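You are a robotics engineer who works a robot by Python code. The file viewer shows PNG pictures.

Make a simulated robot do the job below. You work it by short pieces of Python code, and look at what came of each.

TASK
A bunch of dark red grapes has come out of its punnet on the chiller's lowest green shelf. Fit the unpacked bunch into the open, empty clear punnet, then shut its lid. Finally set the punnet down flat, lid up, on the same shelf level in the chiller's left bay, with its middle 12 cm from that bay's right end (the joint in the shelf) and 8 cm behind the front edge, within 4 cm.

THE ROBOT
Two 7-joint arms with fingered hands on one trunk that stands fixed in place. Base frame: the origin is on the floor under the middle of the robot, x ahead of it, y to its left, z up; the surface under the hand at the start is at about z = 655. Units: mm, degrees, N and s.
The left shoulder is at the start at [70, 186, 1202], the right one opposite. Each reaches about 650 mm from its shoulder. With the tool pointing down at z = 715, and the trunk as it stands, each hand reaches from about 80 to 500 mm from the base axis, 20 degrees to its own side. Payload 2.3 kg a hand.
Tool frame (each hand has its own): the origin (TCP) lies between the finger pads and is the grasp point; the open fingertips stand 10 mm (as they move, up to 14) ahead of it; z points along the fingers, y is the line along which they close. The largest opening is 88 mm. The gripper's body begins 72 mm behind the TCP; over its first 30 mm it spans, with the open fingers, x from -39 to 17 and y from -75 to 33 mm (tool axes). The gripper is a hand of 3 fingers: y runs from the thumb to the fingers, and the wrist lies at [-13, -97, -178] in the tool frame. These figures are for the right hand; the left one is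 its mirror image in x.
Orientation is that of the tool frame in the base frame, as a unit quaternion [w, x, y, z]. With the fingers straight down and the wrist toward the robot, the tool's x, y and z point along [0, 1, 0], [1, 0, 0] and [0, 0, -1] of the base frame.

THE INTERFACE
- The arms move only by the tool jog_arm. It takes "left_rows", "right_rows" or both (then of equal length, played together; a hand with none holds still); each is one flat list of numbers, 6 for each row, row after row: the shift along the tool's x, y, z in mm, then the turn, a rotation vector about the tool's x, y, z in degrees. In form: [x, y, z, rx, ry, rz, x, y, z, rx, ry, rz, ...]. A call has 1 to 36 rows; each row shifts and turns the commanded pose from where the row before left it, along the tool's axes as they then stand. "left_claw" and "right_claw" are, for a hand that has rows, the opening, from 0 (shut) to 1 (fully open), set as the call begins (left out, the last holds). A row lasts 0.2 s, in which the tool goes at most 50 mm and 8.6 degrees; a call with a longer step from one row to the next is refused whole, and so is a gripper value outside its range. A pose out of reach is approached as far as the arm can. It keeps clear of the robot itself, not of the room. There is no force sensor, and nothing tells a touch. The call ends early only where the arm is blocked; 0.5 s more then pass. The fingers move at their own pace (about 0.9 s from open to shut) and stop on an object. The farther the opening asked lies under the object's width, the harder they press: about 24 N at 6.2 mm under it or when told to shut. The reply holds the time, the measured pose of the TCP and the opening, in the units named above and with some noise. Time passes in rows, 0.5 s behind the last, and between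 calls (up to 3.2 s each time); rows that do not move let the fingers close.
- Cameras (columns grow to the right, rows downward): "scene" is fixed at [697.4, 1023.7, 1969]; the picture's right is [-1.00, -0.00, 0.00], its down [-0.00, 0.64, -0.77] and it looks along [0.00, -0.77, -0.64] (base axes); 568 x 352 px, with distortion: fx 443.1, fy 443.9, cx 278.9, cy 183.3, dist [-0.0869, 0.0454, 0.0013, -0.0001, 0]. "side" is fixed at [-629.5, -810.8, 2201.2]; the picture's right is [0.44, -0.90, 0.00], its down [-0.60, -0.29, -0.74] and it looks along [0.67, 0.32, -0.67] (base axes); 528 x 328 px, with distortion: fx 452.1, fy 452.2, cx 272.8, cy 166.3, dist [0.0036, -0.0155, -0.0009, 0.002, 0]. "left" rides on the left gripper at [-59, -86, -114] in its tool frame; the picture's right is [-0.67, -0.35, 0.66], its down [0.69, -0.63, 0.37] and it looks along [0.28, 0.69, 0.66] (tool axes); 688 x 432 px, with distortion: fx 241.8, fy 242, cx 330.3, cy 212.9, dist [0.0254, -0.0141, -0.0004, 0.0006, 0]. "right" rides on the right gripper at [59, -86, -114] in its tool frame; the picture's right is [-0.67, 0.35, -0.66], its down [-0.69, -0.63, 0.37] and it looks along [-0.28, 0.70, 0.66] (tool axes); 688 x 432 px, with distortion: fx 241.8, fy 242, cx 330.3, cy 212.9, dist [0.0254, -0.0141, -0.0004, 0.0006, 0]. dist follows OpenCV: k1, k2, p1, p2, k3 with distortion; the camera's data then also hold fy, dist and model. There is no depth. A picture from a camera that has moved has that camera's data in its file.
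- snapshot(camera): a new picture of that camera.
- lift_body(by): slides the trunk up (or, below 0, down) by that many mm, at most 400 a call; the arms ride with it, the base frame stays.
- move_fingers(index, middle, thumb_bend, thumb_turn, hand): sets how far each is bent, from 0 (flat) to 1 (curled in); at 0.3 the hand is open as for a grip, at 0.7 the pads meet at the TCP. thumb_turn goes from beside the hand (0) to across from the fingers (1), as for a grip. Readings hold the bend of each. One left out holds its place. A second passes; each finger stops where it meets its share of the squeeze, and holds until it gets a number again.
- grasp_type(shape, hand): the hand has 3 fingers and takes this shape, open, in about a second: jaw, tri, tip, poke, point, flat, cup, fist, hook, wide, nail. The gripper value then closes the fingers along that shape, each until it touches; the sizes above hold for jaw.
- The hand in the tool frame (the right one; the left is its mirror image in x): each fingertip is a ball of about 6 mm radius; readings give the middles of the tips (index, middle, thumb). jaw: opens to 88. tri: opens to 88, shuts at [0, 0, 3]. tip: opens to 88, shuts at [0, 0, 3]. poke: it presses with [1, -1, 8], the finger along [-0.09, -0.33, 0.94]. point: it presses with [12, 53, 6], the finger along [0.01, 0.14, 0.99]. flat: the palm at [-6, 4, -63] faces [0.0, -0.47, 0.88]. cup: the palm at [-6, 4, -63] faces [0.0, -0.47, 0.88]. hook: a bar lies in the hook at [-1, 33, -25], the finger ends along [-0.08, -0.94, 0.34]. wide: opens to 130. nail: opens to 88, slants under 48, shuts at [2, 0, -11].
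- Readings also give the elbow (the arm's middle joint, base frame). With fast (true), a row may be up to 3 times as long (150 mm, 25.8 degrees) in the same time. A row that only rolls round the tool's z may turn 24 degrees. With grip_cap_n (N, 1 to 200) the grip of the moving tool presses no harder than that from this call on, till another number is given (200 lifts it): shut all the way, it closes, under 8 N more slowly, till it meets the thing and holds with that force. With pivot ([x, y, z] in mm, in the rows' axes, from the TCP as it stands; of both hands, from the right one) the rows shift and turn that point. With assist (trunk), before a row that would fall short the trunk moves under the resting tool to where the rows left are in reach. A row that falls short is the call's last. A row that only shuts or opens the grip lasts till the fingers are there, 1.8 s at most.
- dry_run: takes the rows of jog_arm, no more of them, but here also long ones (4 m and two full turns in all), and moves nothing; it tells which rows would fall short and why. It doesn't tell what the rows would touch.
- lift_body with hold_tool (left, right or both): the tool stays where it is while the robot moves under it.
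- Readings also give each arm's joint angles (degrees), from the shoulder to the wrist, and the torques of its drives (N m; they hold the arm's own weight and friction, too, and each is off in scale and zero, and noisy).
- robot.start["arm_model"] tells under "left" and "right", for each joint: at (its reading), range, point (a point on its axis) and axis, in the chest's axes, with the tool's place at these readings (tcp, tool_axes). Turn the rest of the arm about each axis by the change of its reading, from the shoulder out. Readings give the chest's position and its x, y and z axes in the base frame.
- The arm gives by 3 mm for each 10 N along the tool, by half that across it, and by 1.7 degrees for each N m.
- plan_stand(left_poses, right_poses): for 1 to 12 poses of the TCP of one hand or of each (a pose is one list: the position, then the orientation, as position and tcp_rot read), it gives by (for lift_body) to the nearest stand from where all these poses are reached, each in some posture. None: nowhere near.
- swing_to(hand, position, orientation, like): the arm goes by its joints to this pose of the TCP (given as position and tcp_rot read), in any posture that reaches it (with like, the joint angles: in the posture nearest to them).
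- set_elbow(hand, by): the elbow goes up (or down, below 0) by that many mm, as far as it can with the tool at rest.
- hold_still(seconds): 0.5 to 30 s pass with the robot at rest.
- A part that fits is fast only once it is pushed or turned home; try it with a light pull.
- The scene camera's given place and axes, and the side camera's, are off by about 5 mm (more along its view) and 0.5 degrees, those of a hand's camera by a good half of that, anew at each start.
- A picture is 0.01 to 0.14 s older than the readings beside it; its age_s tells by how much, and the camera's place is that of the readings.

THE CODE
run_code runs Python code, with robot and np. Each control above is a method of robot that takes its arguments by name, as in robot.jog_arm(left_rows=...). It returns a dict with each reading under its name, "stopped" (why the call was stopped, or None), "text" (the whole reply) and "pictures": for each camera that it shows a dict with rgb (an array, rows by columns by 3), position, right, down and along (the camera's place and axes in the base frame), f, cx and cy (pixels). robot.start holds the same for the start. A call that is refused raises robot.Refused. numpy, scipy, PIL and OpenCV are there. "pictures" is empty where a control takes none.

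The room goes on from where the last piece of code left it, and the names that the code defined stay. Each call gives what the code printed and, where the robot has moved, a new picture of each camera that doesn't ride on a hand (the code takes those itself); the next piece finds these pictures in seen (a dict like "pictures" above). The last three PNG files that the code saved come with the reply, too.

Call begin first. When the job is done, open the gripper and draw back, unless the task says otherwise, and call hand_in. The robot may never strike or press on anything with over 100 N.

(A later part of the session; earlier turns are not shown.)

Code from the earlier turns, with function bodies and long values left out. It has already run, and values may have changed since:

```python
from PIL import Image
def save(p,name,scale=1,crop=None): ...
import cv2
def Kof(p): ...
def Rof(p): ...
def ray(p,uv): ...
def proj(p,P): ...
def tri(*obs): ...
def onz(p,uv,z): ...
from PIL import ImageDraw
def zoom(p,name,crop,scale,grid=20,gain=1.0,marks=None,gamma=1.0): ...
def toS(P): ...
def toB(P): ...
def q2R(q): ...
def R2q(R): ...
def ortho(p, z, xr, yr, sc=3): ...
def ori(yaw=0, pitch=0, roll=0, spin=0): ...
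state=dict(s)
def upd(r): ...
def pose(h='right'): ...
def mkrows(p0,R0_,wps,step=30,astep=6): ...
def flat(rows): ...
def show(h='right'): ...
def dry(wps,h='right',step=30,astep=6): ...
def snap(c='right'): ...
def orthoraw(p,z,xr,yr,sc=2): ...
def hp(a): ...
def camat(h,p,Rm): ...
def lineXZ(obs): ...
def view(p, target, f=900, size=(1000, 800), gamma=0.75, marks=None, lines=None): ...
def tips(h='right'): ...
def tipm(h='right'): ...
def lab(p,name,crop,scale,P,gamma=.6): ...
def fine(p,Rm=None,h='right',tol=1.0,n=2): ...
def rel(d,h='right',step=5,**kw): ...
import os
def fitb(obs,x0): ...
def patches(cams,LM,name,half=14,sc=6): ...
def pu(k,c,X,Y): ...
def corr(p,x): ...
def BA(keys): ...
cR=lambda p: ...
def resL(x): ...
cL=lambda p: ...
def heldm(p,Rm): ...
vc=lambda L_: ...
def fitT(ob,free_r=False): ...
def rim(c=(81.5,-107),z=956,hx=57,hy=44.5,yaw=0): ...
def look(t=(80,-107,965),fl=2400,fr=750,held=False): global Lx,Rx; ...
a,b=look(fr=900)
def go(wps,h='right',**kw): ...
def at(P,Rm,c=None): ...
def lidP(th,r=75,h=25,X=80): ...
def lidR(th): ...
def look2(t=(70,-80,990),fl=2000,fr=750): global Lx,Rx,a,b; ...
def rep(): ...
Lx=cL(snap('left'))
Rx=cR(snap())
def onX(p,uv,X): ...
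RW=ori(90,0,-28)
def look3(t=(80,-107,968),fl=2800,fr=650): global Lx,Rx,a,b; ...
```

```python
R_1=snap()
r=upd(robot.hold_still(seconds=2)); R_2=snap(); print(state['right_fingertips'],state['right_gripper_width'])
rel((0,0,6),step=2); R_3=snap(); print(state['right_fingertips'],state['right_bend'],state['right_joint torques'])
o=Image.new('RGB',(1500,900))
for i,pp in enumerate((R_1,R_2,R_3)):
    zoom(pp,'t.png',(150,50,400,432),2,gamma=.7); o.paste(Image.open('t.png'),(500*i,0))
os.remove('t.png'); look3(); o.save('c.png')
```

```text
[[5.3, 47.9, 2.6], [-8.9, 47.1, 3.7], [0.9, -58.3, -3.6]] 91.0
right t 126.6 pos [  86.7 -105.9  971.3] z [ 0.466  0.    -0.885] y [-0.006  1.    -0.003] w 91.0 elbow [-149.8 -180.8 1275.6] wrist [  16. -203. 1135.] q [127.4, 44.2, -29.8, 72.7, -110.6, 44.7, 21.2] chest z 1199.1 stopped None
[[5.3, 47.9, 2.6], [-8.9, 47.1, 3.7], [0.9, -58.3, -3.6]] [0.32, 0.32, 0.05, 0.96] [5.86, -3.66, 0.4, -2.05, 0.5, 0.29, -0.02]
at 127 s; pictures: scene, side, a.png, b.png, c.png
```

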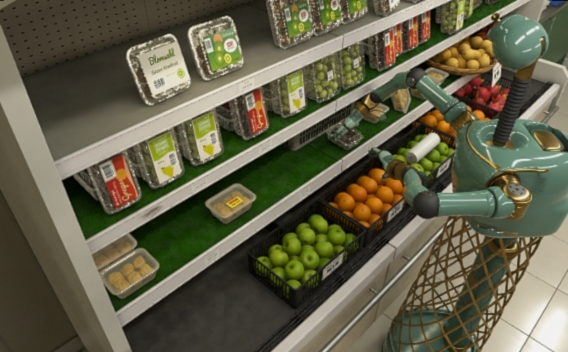

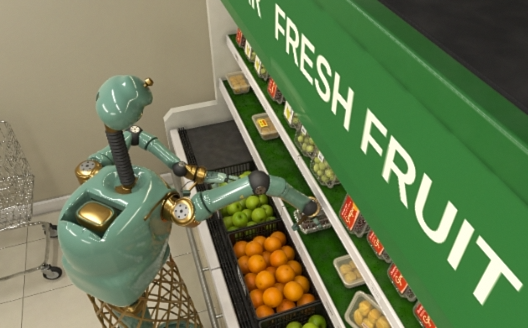

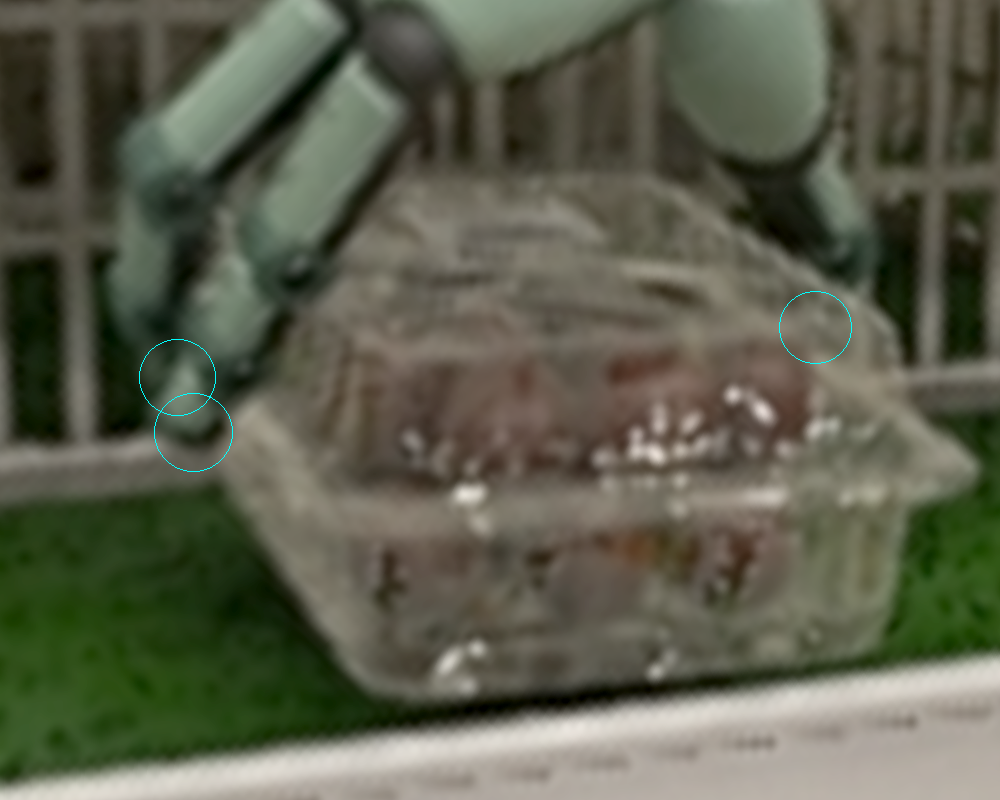

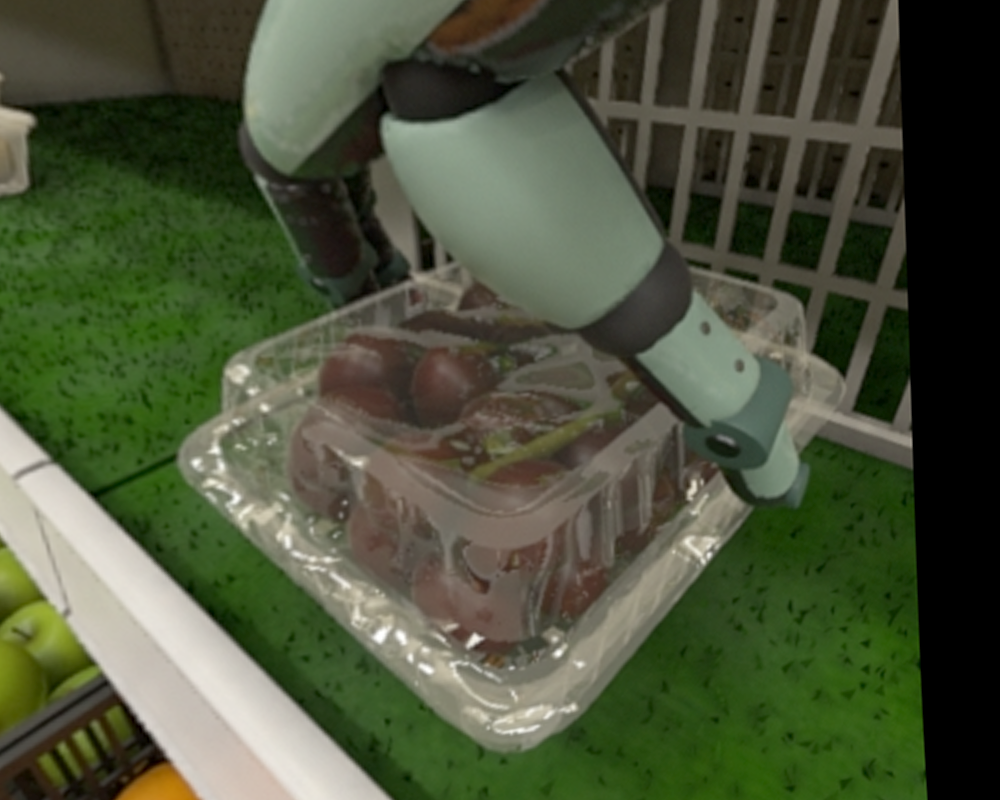

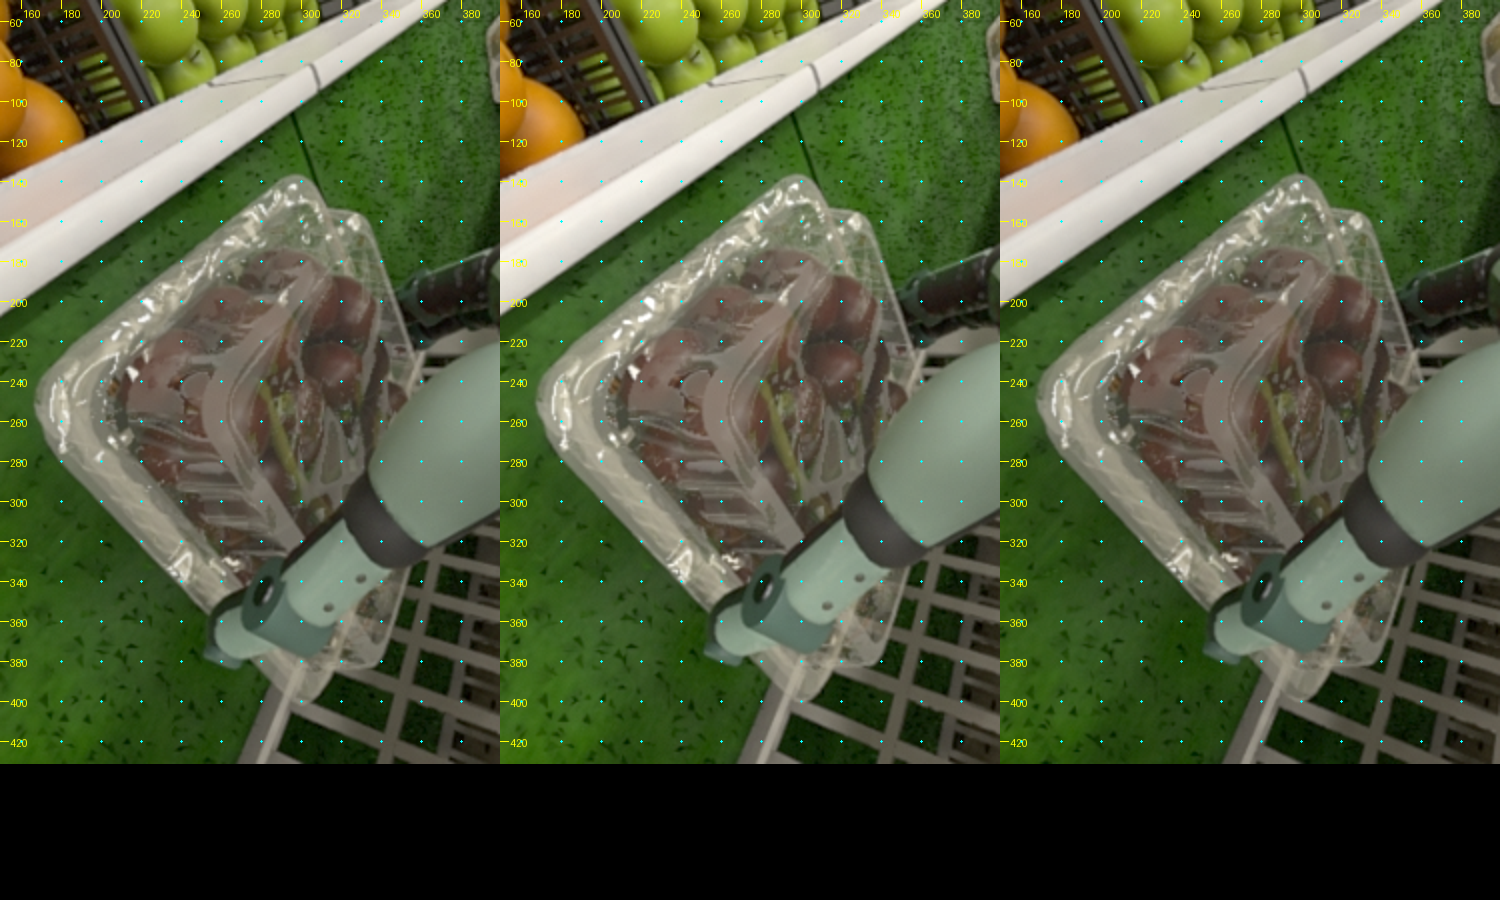

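```python
p,Rm=pose(); dry([((85,122,971),None),((85,122,955),None)])
go([((-205,250,1045),ori(-8,33))],'left',step=20); show()
go([((85,8,971),None)],step=7); print(state['right_fingertips'],state['right_joint torques'])
look3(t=(70,10,1010),fl=1600)
```

```text
every row is in reach
right fingertips at the last pose, as now bent (base frame): [[621.0, -272.0, 951.0], [629.0, -282.0, 957.0], [545.0, -348.0, 958.0]]
left t 129.6 pos [-201.9  250.3 1043.9] z [ 0.54  -0.076 -0.838] y [ 0.829 -0.119  0.546] w 87.8 elbow [-577.   324.7 1212.3] wrist [-377.  288. 1140.] q [97.4, 36.4, 66.0, 101.1, -0.2, 9.2, -84.4] chest z 1198.9 stopped None
right t 129.6 pos [  85.7 -105.7  973. ] z [ 0.465 -0.005 -0.885] y [-0.004  1.    -0.007] w 74.6 elbow [-150.1 -181.  1275.9] wrist [  15. -202. 1137.] q [126.9, 44.0, -29.9, 71.9, -110.9, 45.1, 21.9] chest z 1198.9 stopped None
STOP t: 134.7
left_position: [475.0, -14.1, 1045.4]
left_tcp_rot: [0.27, 0.91, 0.301, 0.091]
left_gripper_width: 87.8
left_shape: jaw
left_bend: [0.3, 0.3, 0.3, 0.97]
left_fingertips: [[-5.0, 49.5, 1.5], [9.2, 50.4, 3.2], [0.5, -50.1, 0.8]]
left_joint angles: [97.3, 36.0, 66.0, 100.0, -0.2, 8.4, -84.2]
left_joint torques: [7.37, -0.83, 3.27, -0.45, 0.04, 0.08, 0.05]
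left_elbow: [266.4, 305.2, 1211.3]
right_position: [494.2, -400.8, 988.3]
right_tcp_rot: [0.217, 0.374, 0.893, -0.128]
right_gripper_width: 84.5
right_shape: wide
right_bend: [0.4, 0.38, 0.06, 1.0]
right_fingertips: [[5.5, 36.9, 4.9], [-8.7, 41.3, 4.5], [-6.1, -59.4, -4.8]]
right_joint angles: [122.6, 27.7, -21.6, 72.6, -107.2, 32.6, 32.9]
right_joint torques: [4.9, -3.38, 4.07, -1.03, 0.92, 1.71, 0.34]
right_elbow: [249.9, -299.0, 1285.0]
right joints allow a turn about the tool's z of: [10.0, -40.0]
trunk travel left (down, up): [-755.0, 85.0]
chest position: [-1.0, -1.8, 1197.1]
chest axes: [[1.0, 0.0006, 0.001], [-0.0006, 1.0, 0.002], [-0.001, -0.002, 1.0]]
stopped in row 17 (right hand): the arm was blocked; the commanded pose is now the measured one
right t 134.7 pos [ 84.3 -10.5 988.3] z [ 0.483 -0.068 -0.873] y [ 0.021  0.998 -0.066] w 84.5 elbow [-160.  -112.4 1285. ] wrist [   8.  -95. 1156.] q [122.6, 27.7, -21.6, 72.6, -107.2, 32.6, 32.9] chest z 1197.1 stopped stopped in row 17 (right hand): the arm was blocked; the commanded pose is now the measured one
NOTE ['stopped in row 17 (right hand): the arm was blocked; the commanded pose is now the measured one']
[[5.5, 36.9, 4.9], [-8.7, 41.3, 4.5], [-6.1, -59.4, -4.8]] [4.9, -3.38, 4.07, -1.03, 0.92, 1.71, 0.34]
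at 135 s; pictures: scene, side, a.png, b.png
```

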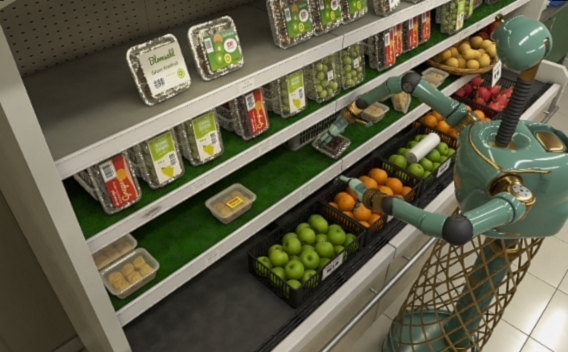

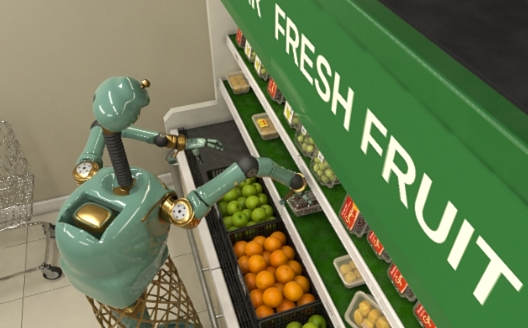

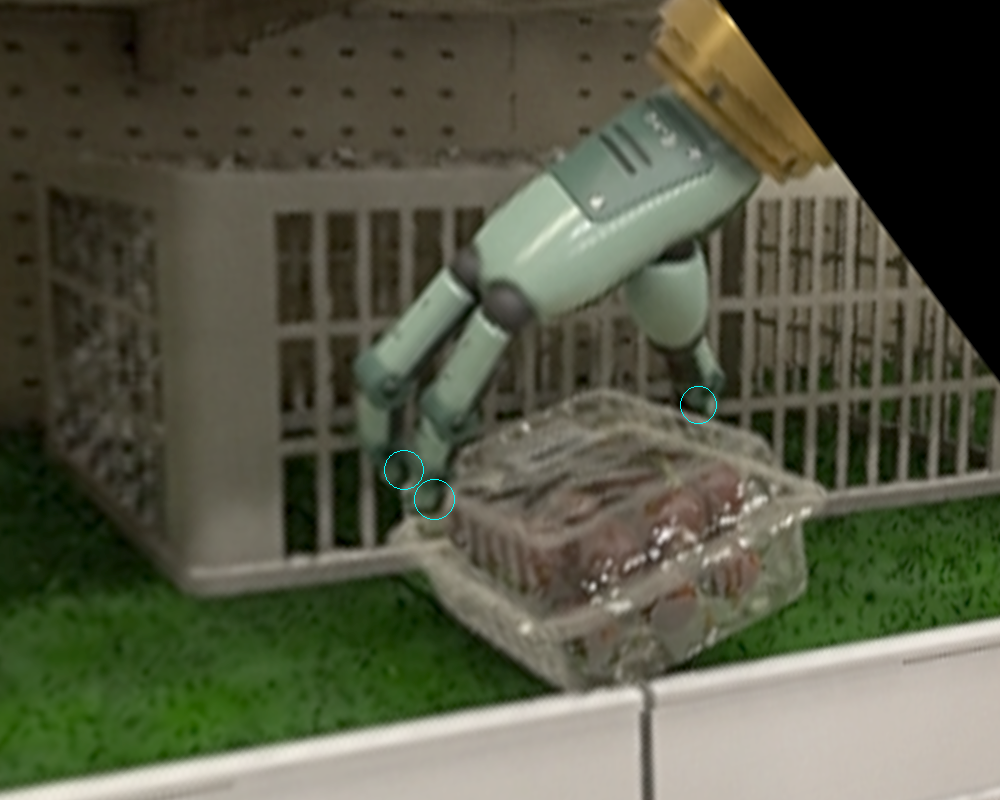

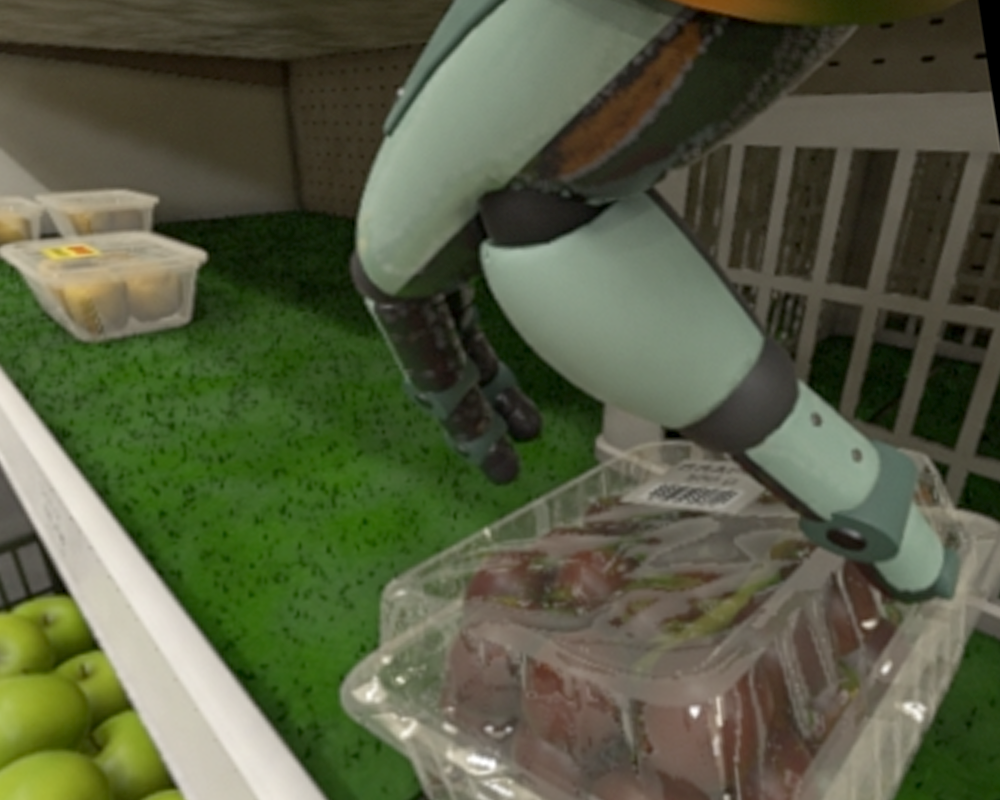

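```python
print(tips().round(1))
r=upd(robot.hold_still(seconds=0.5)); show(); print(state['right_joint torques'],state['right_fingertips'],state['right_bend'])
Lx=cL(snap('left')); Rx=cR(snap()); view(Lx,(80,-30,965),f=3000,marks=tipm()).save('a.png'); save(Rx,'b.png',2)
zoom(seen['side'],'c.png',(265,155,345,235),12,grid=0)
```

```text
[[ 82.6  25.9 978.9]
 [ 95.   30.5 985.8]
 [ 86.1 -69.4 999.4]]
right t 137.9 pos [ 83.7 -11.2 988.5] z [ 0.485 -0.07  -0.871] y [ 0.024  0.997 -0.066] w 84.5 elbow [-162.1 -112.5 1286.1] wrist [   6.  -95. 1156.] q [123.0, 27.9, -21.6, 73.2, -107.0, 32.3, 32.2] chest z 1197.4 stopped None
[4.61, -3.31, 3.77, -1.09, 0.8, 1.65, 0.36] [[5.5, 36.9, 4.9], [-8.7, 41.3, 4.5], [-5.3, -58.9, -2.0]] [0.4, 0.38, 0.09, 1.0]
at 139 s; pictures: scene, side, a.png, b.png, c.png
```

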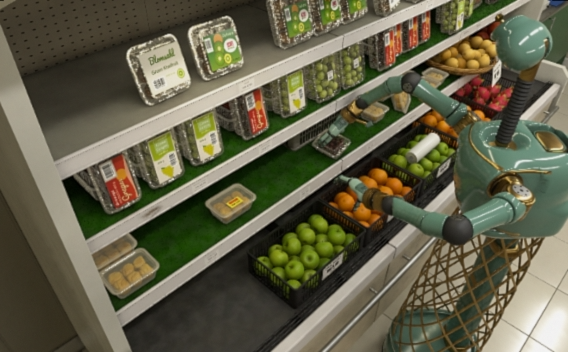

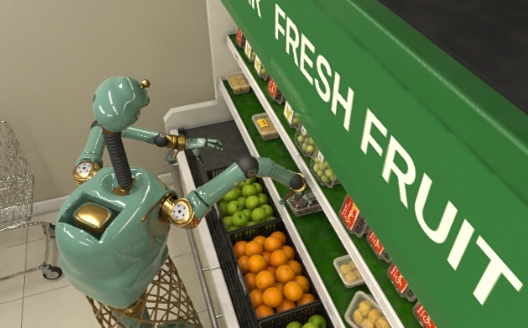

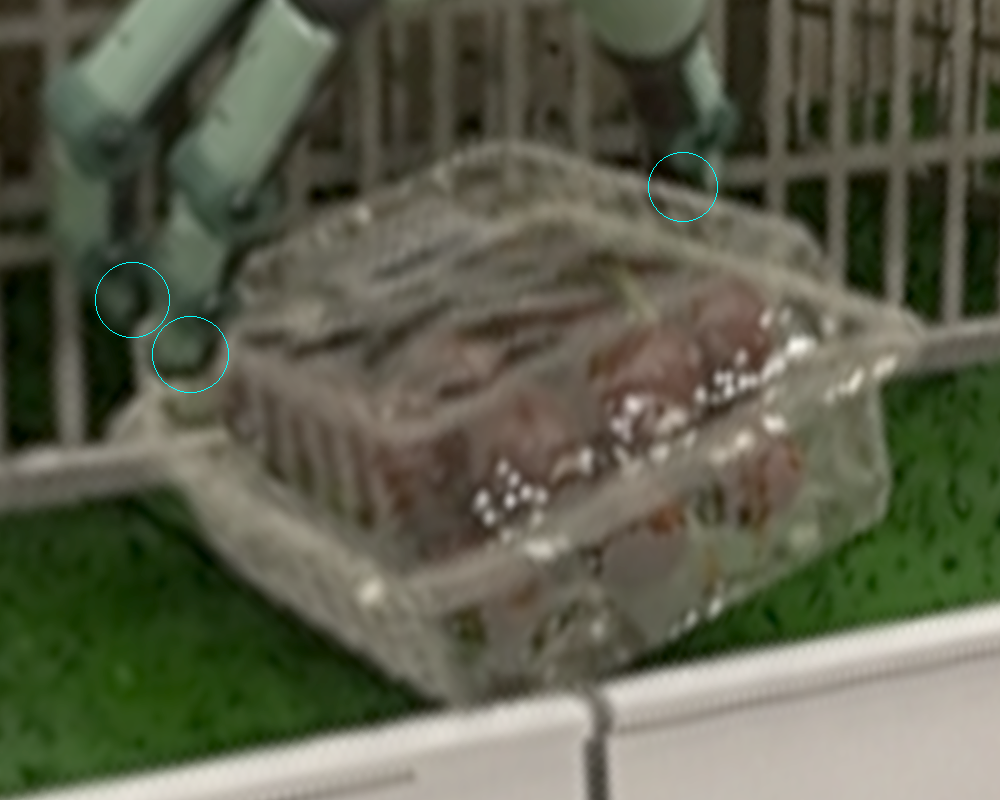

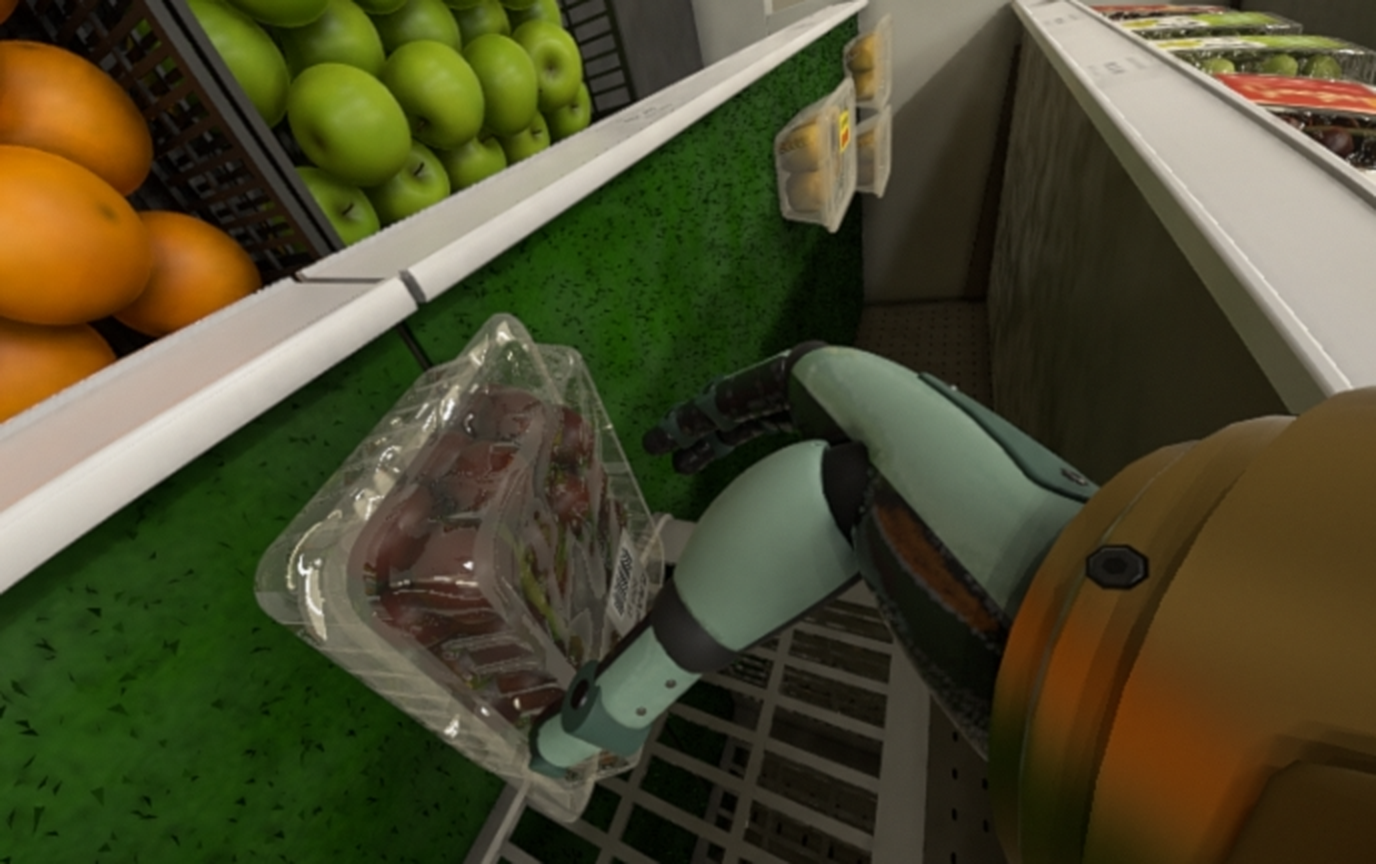

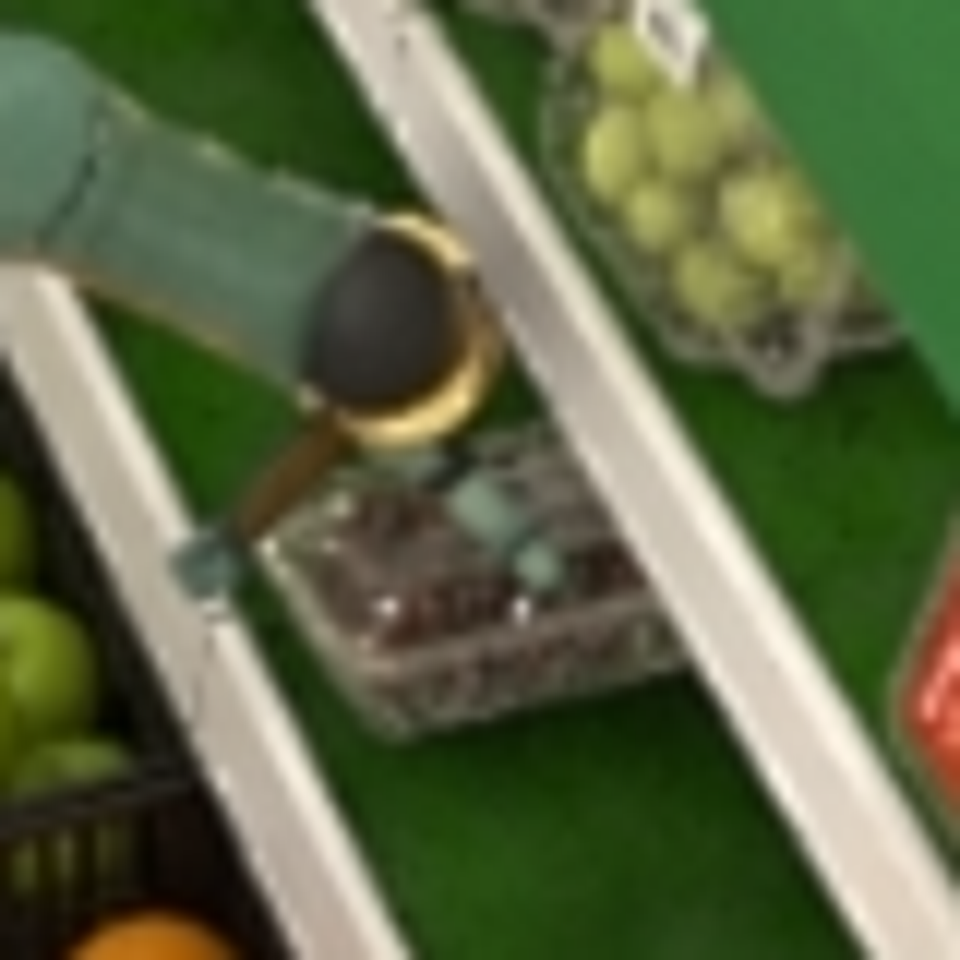

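```python
r=upd(robot.move_fingers(index=0.1,middle=0.1,hand='right')); show(); print(state['right_joint torques'],state['right_fingertips'],state['right_bend'])
rel((-1,-10,-7),step=2); print(state['right_joint torques'],state['right_fingertips'],state['right_bend'],tips().round(1))
Lx=cL(snap('left')); Rx=cR(snap()); view(Lx,(80,-30,965),f=3000,marks=tipm()).save('a.png'); view(Rx,(80,-40,960),f=600).save('b.png')
```

```text
right t 141.8 pos [ 86.   -8.3 988. ] z [ 0.485 -0.059 -0.872] y [ 0.019  0.998 -0.057] w 111.1 elbow [-158.1 -118.7 1283.3] wrist [   9.  -95. 1155.] q [122.9, 28.4, -21.2, 73.0, -106.7, 32.5, 31.7] chest z 1196.6 stopped None
[5.06, -2.69, 2.66, -1.24, 0.59, 0.98, 0.2] [[6.8, 63.6, -4.5], [-8.3, 69.0, -3.4], [-4.6, -60.9, -5.4]] [0.17, 0.17, 0.0, 1.0]
right t 143.5 pos [ 86.8 -18.2 978.3] z [ 0.476 -0.048 -0.878] y [ 0.009  0.999 -0.05 ] w 121.1 elbow [-153.5 -127.2 1287.1] wrist [  13. -106. 1146.] q [123.3, 30.7, -21.3, 74.2, -106.6, 33.4, 28.7] chest z 1196.6 stopped None
[5.46, -2.6, 2.49, -0.19, 0.54, 1.13, 0.38] [[7.6, 72.5, -12.2], [-8.3, 77.6, -6.2], [2.0, -64.3, -4.8]] [0.1, 0.1, 0.14, 1.0] [[ 75.   54.7 981.8]
 [ 91.9  59.7 983.8]
 [ 82.2 -82.2 984.8]]
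at 144 s; pictures: scene, side, a.png, b.png
```

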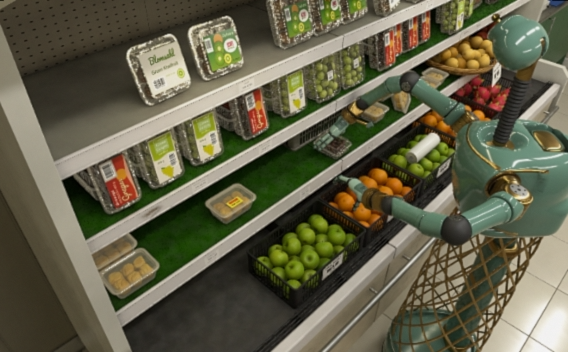

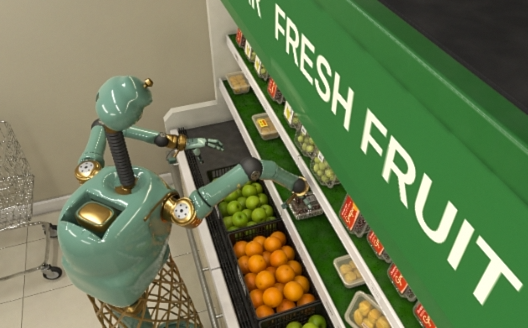

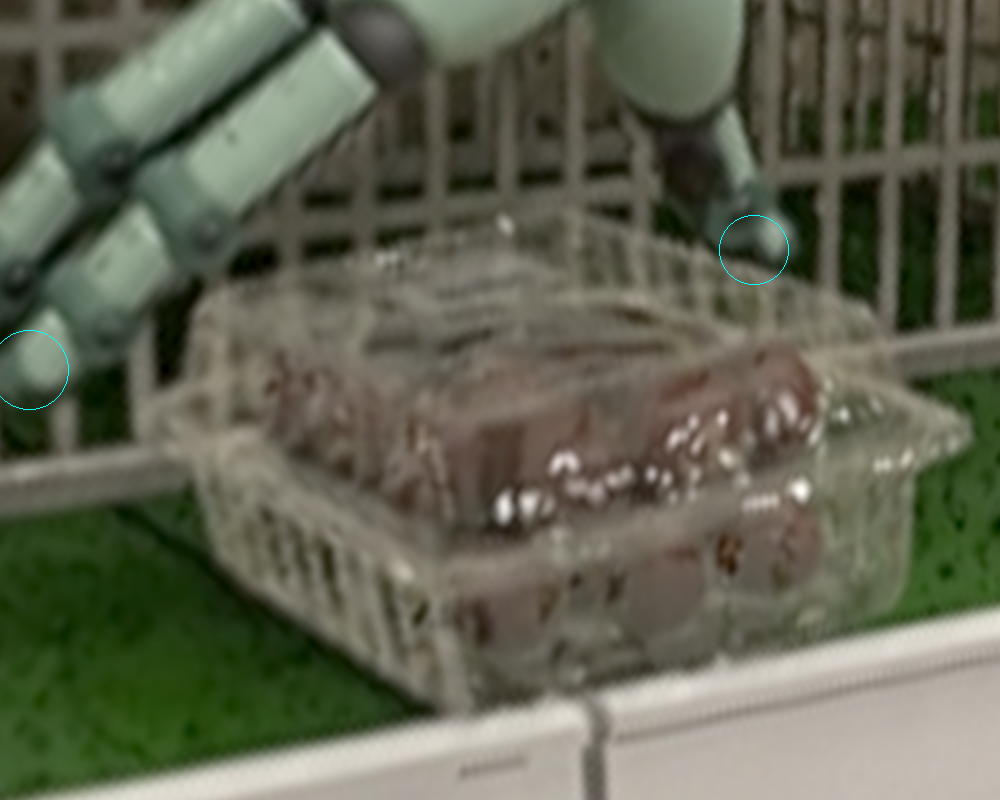

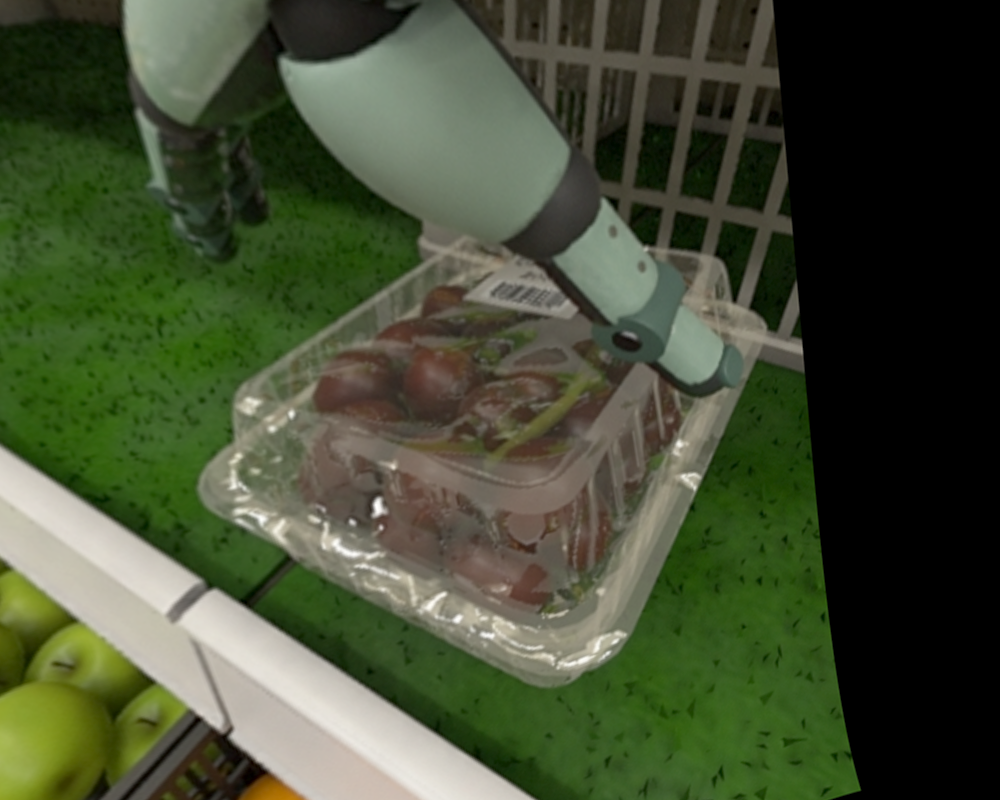

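```python
rel((-3,-16,-2),step=2); print(state['right_joint torques'],state['right_fingertips'],state['right_bend'],tips().round(1))
Lx=cL(snap('left')); Rx=cR(snap()); view(Lx,(80,-30,965),f=3000,marks=tipm()).save('a.png'); view(Rx,(80,-40,960),f=600).save('b.png')
```

```text
right t 145.8 pos [ 81.8 -33.2 976.6] z [ 0.474 -0.048 -0.879] y [ 0.012  0.999 -0.048] w 115.7 elbow [-157.4 -138.6 1287.4] wrist [   8. -121. 1144.] q [125.4, 33.4, -22.2, 76.8, -106.0, 33.5, 24.8] chest z 1196.0 stopped None
[6.02, -1.89, 0.21, -2.02, 0.19, 0.34, 0.11] [[7.6, 72.5, -12.2], [-8.3, 77.6, -6.2], [10.2, -58.3, -3.1]] [0.1, 0.1, 0.18, 0.96] [[ 70.2  39.7 980.2]
 [ 87.1  44.7 982.2]
 [ 70.7 -91.4 977.3]]
at 146 s; pictures: scene, side, a.png, b.png
```

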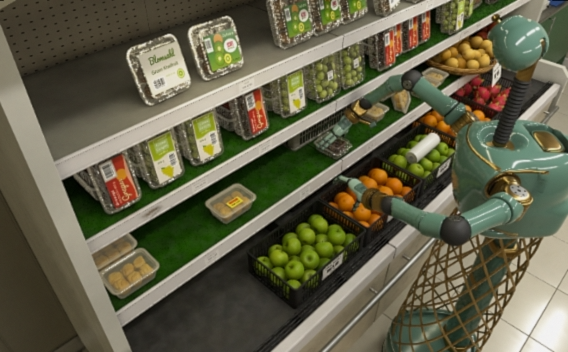

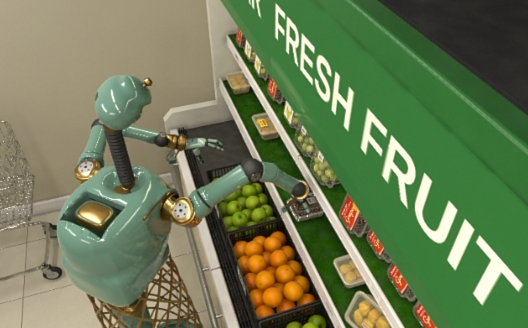

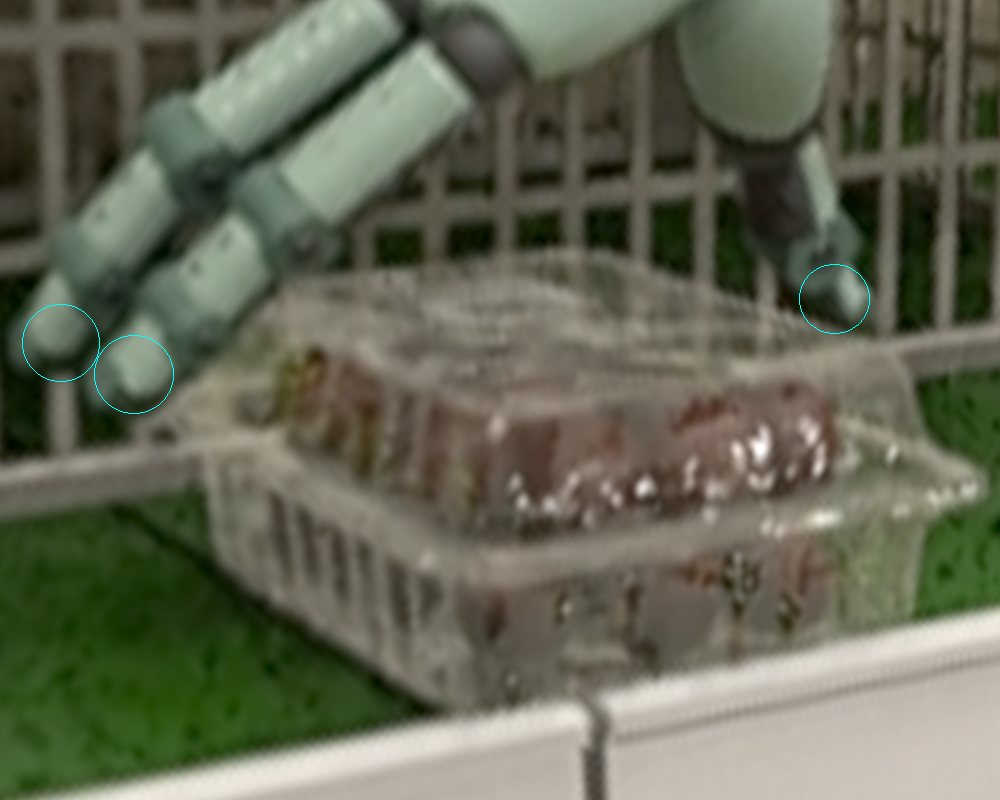

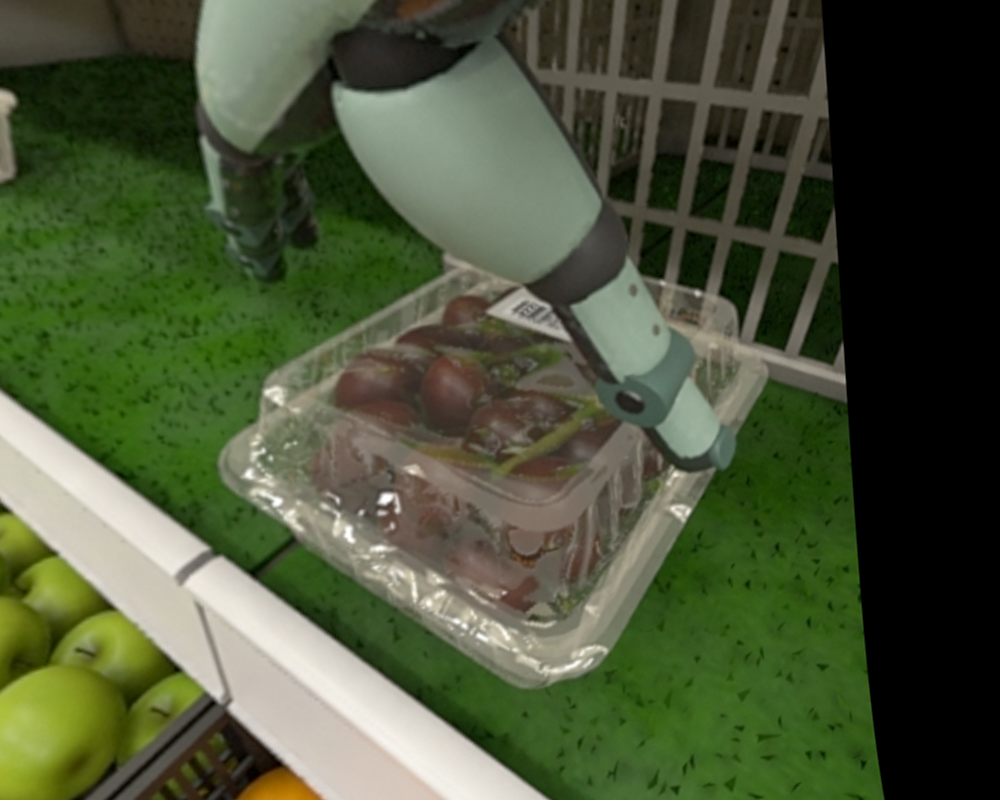

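```python
rel((-12,-4,10),step=4,quiet=True)
p,Rm=pose(); go([(p+[-25,0,15],None),((-10,-50,1020),ori(75,0,-15))],step=10,astep=4)
r=upd(robot.grasp_type(shape='wide',hand='right'))
go([((-150,90,1020),ori(-22,33))],'left',step=20)
def toolortho(cam,p,Rm,x=3,sc=4,yr=(-90,90),zr=(-90,25)):
    ys=np.arange(yr[1],yr[0],-1/sc); zs=np.arange(zr[0],zr[1],1/sc); Z,Y=np.meshgrid(zs,ys,indexing='ij')
    P=toB(p+np.stack([np.full_like(Y,x),Y,Z],-1).reshape(-1,3)@Rm.T); uv=proj(cam,P).astype('f4')
    im=cv2.remap(cam['rgb'],uv[:,0].reshape(Y.shape),uv[:,1].reshape(Y.shape),cv2.INTER_CUBIC)
    im=Image.fromarray((255*(im/255.)**.7).astype('uint8')); d=ImageDraw.Draw(im)
    for y in range(-80,81,20):
        d.text(((yr[1]-y)*sc-6,2),str(y),fill='yellow')
        for z in range(-80,21,20):
            a_,b_=(yr[1]-y)*sc,(z-zr[0])*sc; d.ellipse([a_-1,b_-1,a_+1,b_+1],fill='cyan'); d.text((2,b_-5),str(z),fill='yellow')
    for t in state['right_fingertips']:
        a_,b_=(yr[1]-t[1])*sc,(t[2]-zr[0])*sc; d.ellipse([a_-6*sc,b_-6*sc,a_+6*sc,b_+6*sc],outline='red')
    return im
ims=[]
for c in (0.9,0.8,0.72,0.64):
    r=upd(robot.jog_arm(right_rows=[0]*6*4,right_claw=c,grip_cap_n=12)); print(c,state['right_gripper_width'],state['right_fingertips'],state['right_bend'])
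    ims.append(toolortho(cL(snap('left')),*pose()))
W,H=ims[0].size; o=Image.new('RGB',(2*W,2*H))
for i,im in enumerate(ims): o.paste(im,((i%2)*W,(i//2)*H))
o.save('a.png')
```

```text
right t 149.5 pos [ -10.7  -50.1 1020.6] z [ 0.253 -0.062 -0.965] y [0.253 0.968 0.004] w 115.9 elbow [-205.7 -156.  1363. ] wrist [ -68. -136. 1195.] q [150.5, 26.0, -33.1, 108.6, -101.9, 28.5, 33.4] chest z 1197.0 stopped None
left t 152.9 pos [-151.1   90.  1019.4] z [ 0.503 -0.205 -0.84 ] y [ 0.782 -0.307  0.543] w 87.8 elbow [-485.4  273.2 1195.3] wrist [-312.  168. 1116.] q [91.4, 9.7, 68.3, 95.6, -2.3, 17.7, -81.6] chest z 1198.0 stopped None
0.9 119.0 [[5.2, 63.7, -7.3], [-8.3, 64.7, -5.9], [-0.3, -65.2, -7.2]] [0.19, 0.2, 0.0, 1.0]
0.8 104.2 [[6.2, 57.8, -1.8], [-9.2, 58.6, -1.2], [0.6, -58.0, -3.2]] [0.25, 0.24, 0.0, 1.0]
0.72 92.7 [[5.0, 52.1, 1.1], [-8.8, 52.1, 1.3], [0.6, -53.3, -0.7]] [0.28, 0.29, 0.37, 0.97]
0.64 81.3 [[5.0, 47.1, 3.1], [-8.5, 47.8, 2.8], [0.4, -47.9, 1.6]] [0.32, 0.32, 0.33, 0.97]
at 160 s; pictures: scene, side, a.png
```

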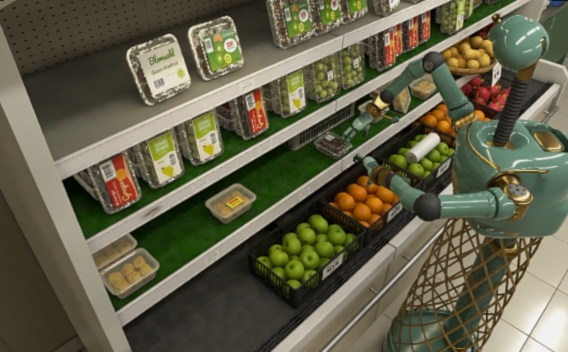

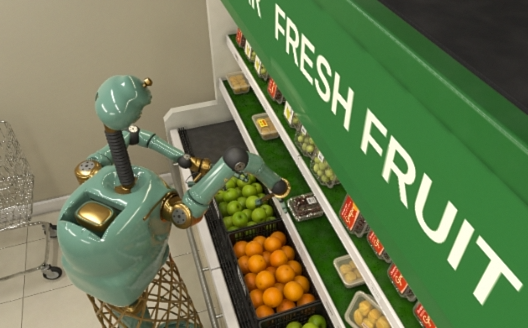

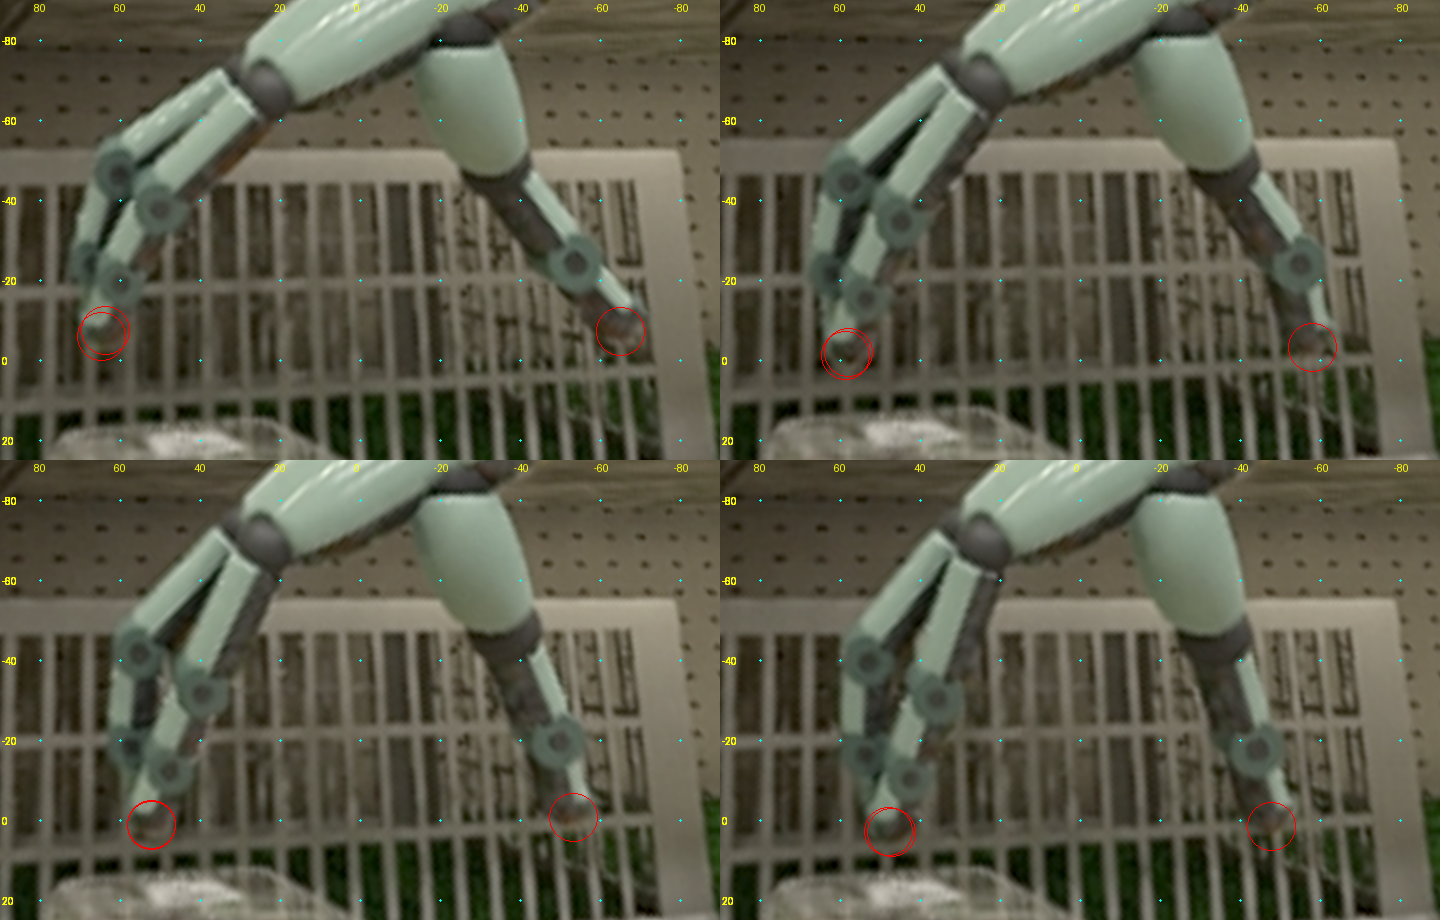

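```python
ims=[]
def tk(n):
    print(n,state['right_gripper_width'],state['right_fingertips'],state['right_bend']); ims.append(toolortho(cL(snap('left')),*pose()))
r=upd(robot.jog_arm(right_rows=[0]*6*4,right_claw=0.8)); tk('wide .8')
r=upd(robot.move_fingers(index=0.05,hand='right')); tk('index back')
r=upd(robot.move_fingers(middle=0.24,thumb_bend=0.2,hand='right')); tk('generic .24 .2')
r=upd(robot.move_fingers(middle=0.2,thumb_bend=0.26,thumb_turn=1.0,hand='right')); tk('generic .2 .26')
W,H=ims[0].size; o=Image.new('RGB',(2*W,2*H))
for i,im in enumerate(ims): o.paste(im,((i%2)*W,(i//2)*H))
o.save('a.png')
```

```text
wide .8 102.9 [[4.6, 57.1, -2.2], [-9.0, 57.9, -0.9], [-0.1, -57.8, -2.8]] [0.25, 0.25, 0.0, 1.0]
index back 113.2 [[8.2, 68.4, -9.1], [-9.0, 57.9, -0.9], [-0.5, -59.6, -2.6]] [0.12, 0.25, 0.01, 1.0]
generic .24 .2 111.6 [[8.2, 68.4, -9.1], [-9.7, 58.0, 1.9], [-5.0, -57.0, -0.7]] [0.11, 0.24, 0.2, 1.0]
generic .2 .26 108.4 [[8.5, 70.1, -9.0], [-9.2, 64.4, 0.0], [-0.1, -53.8, 0.5]] [0.11, 0.2, 0.23, 0.97]
at 164 s; pictures: scene, side, a.png
```

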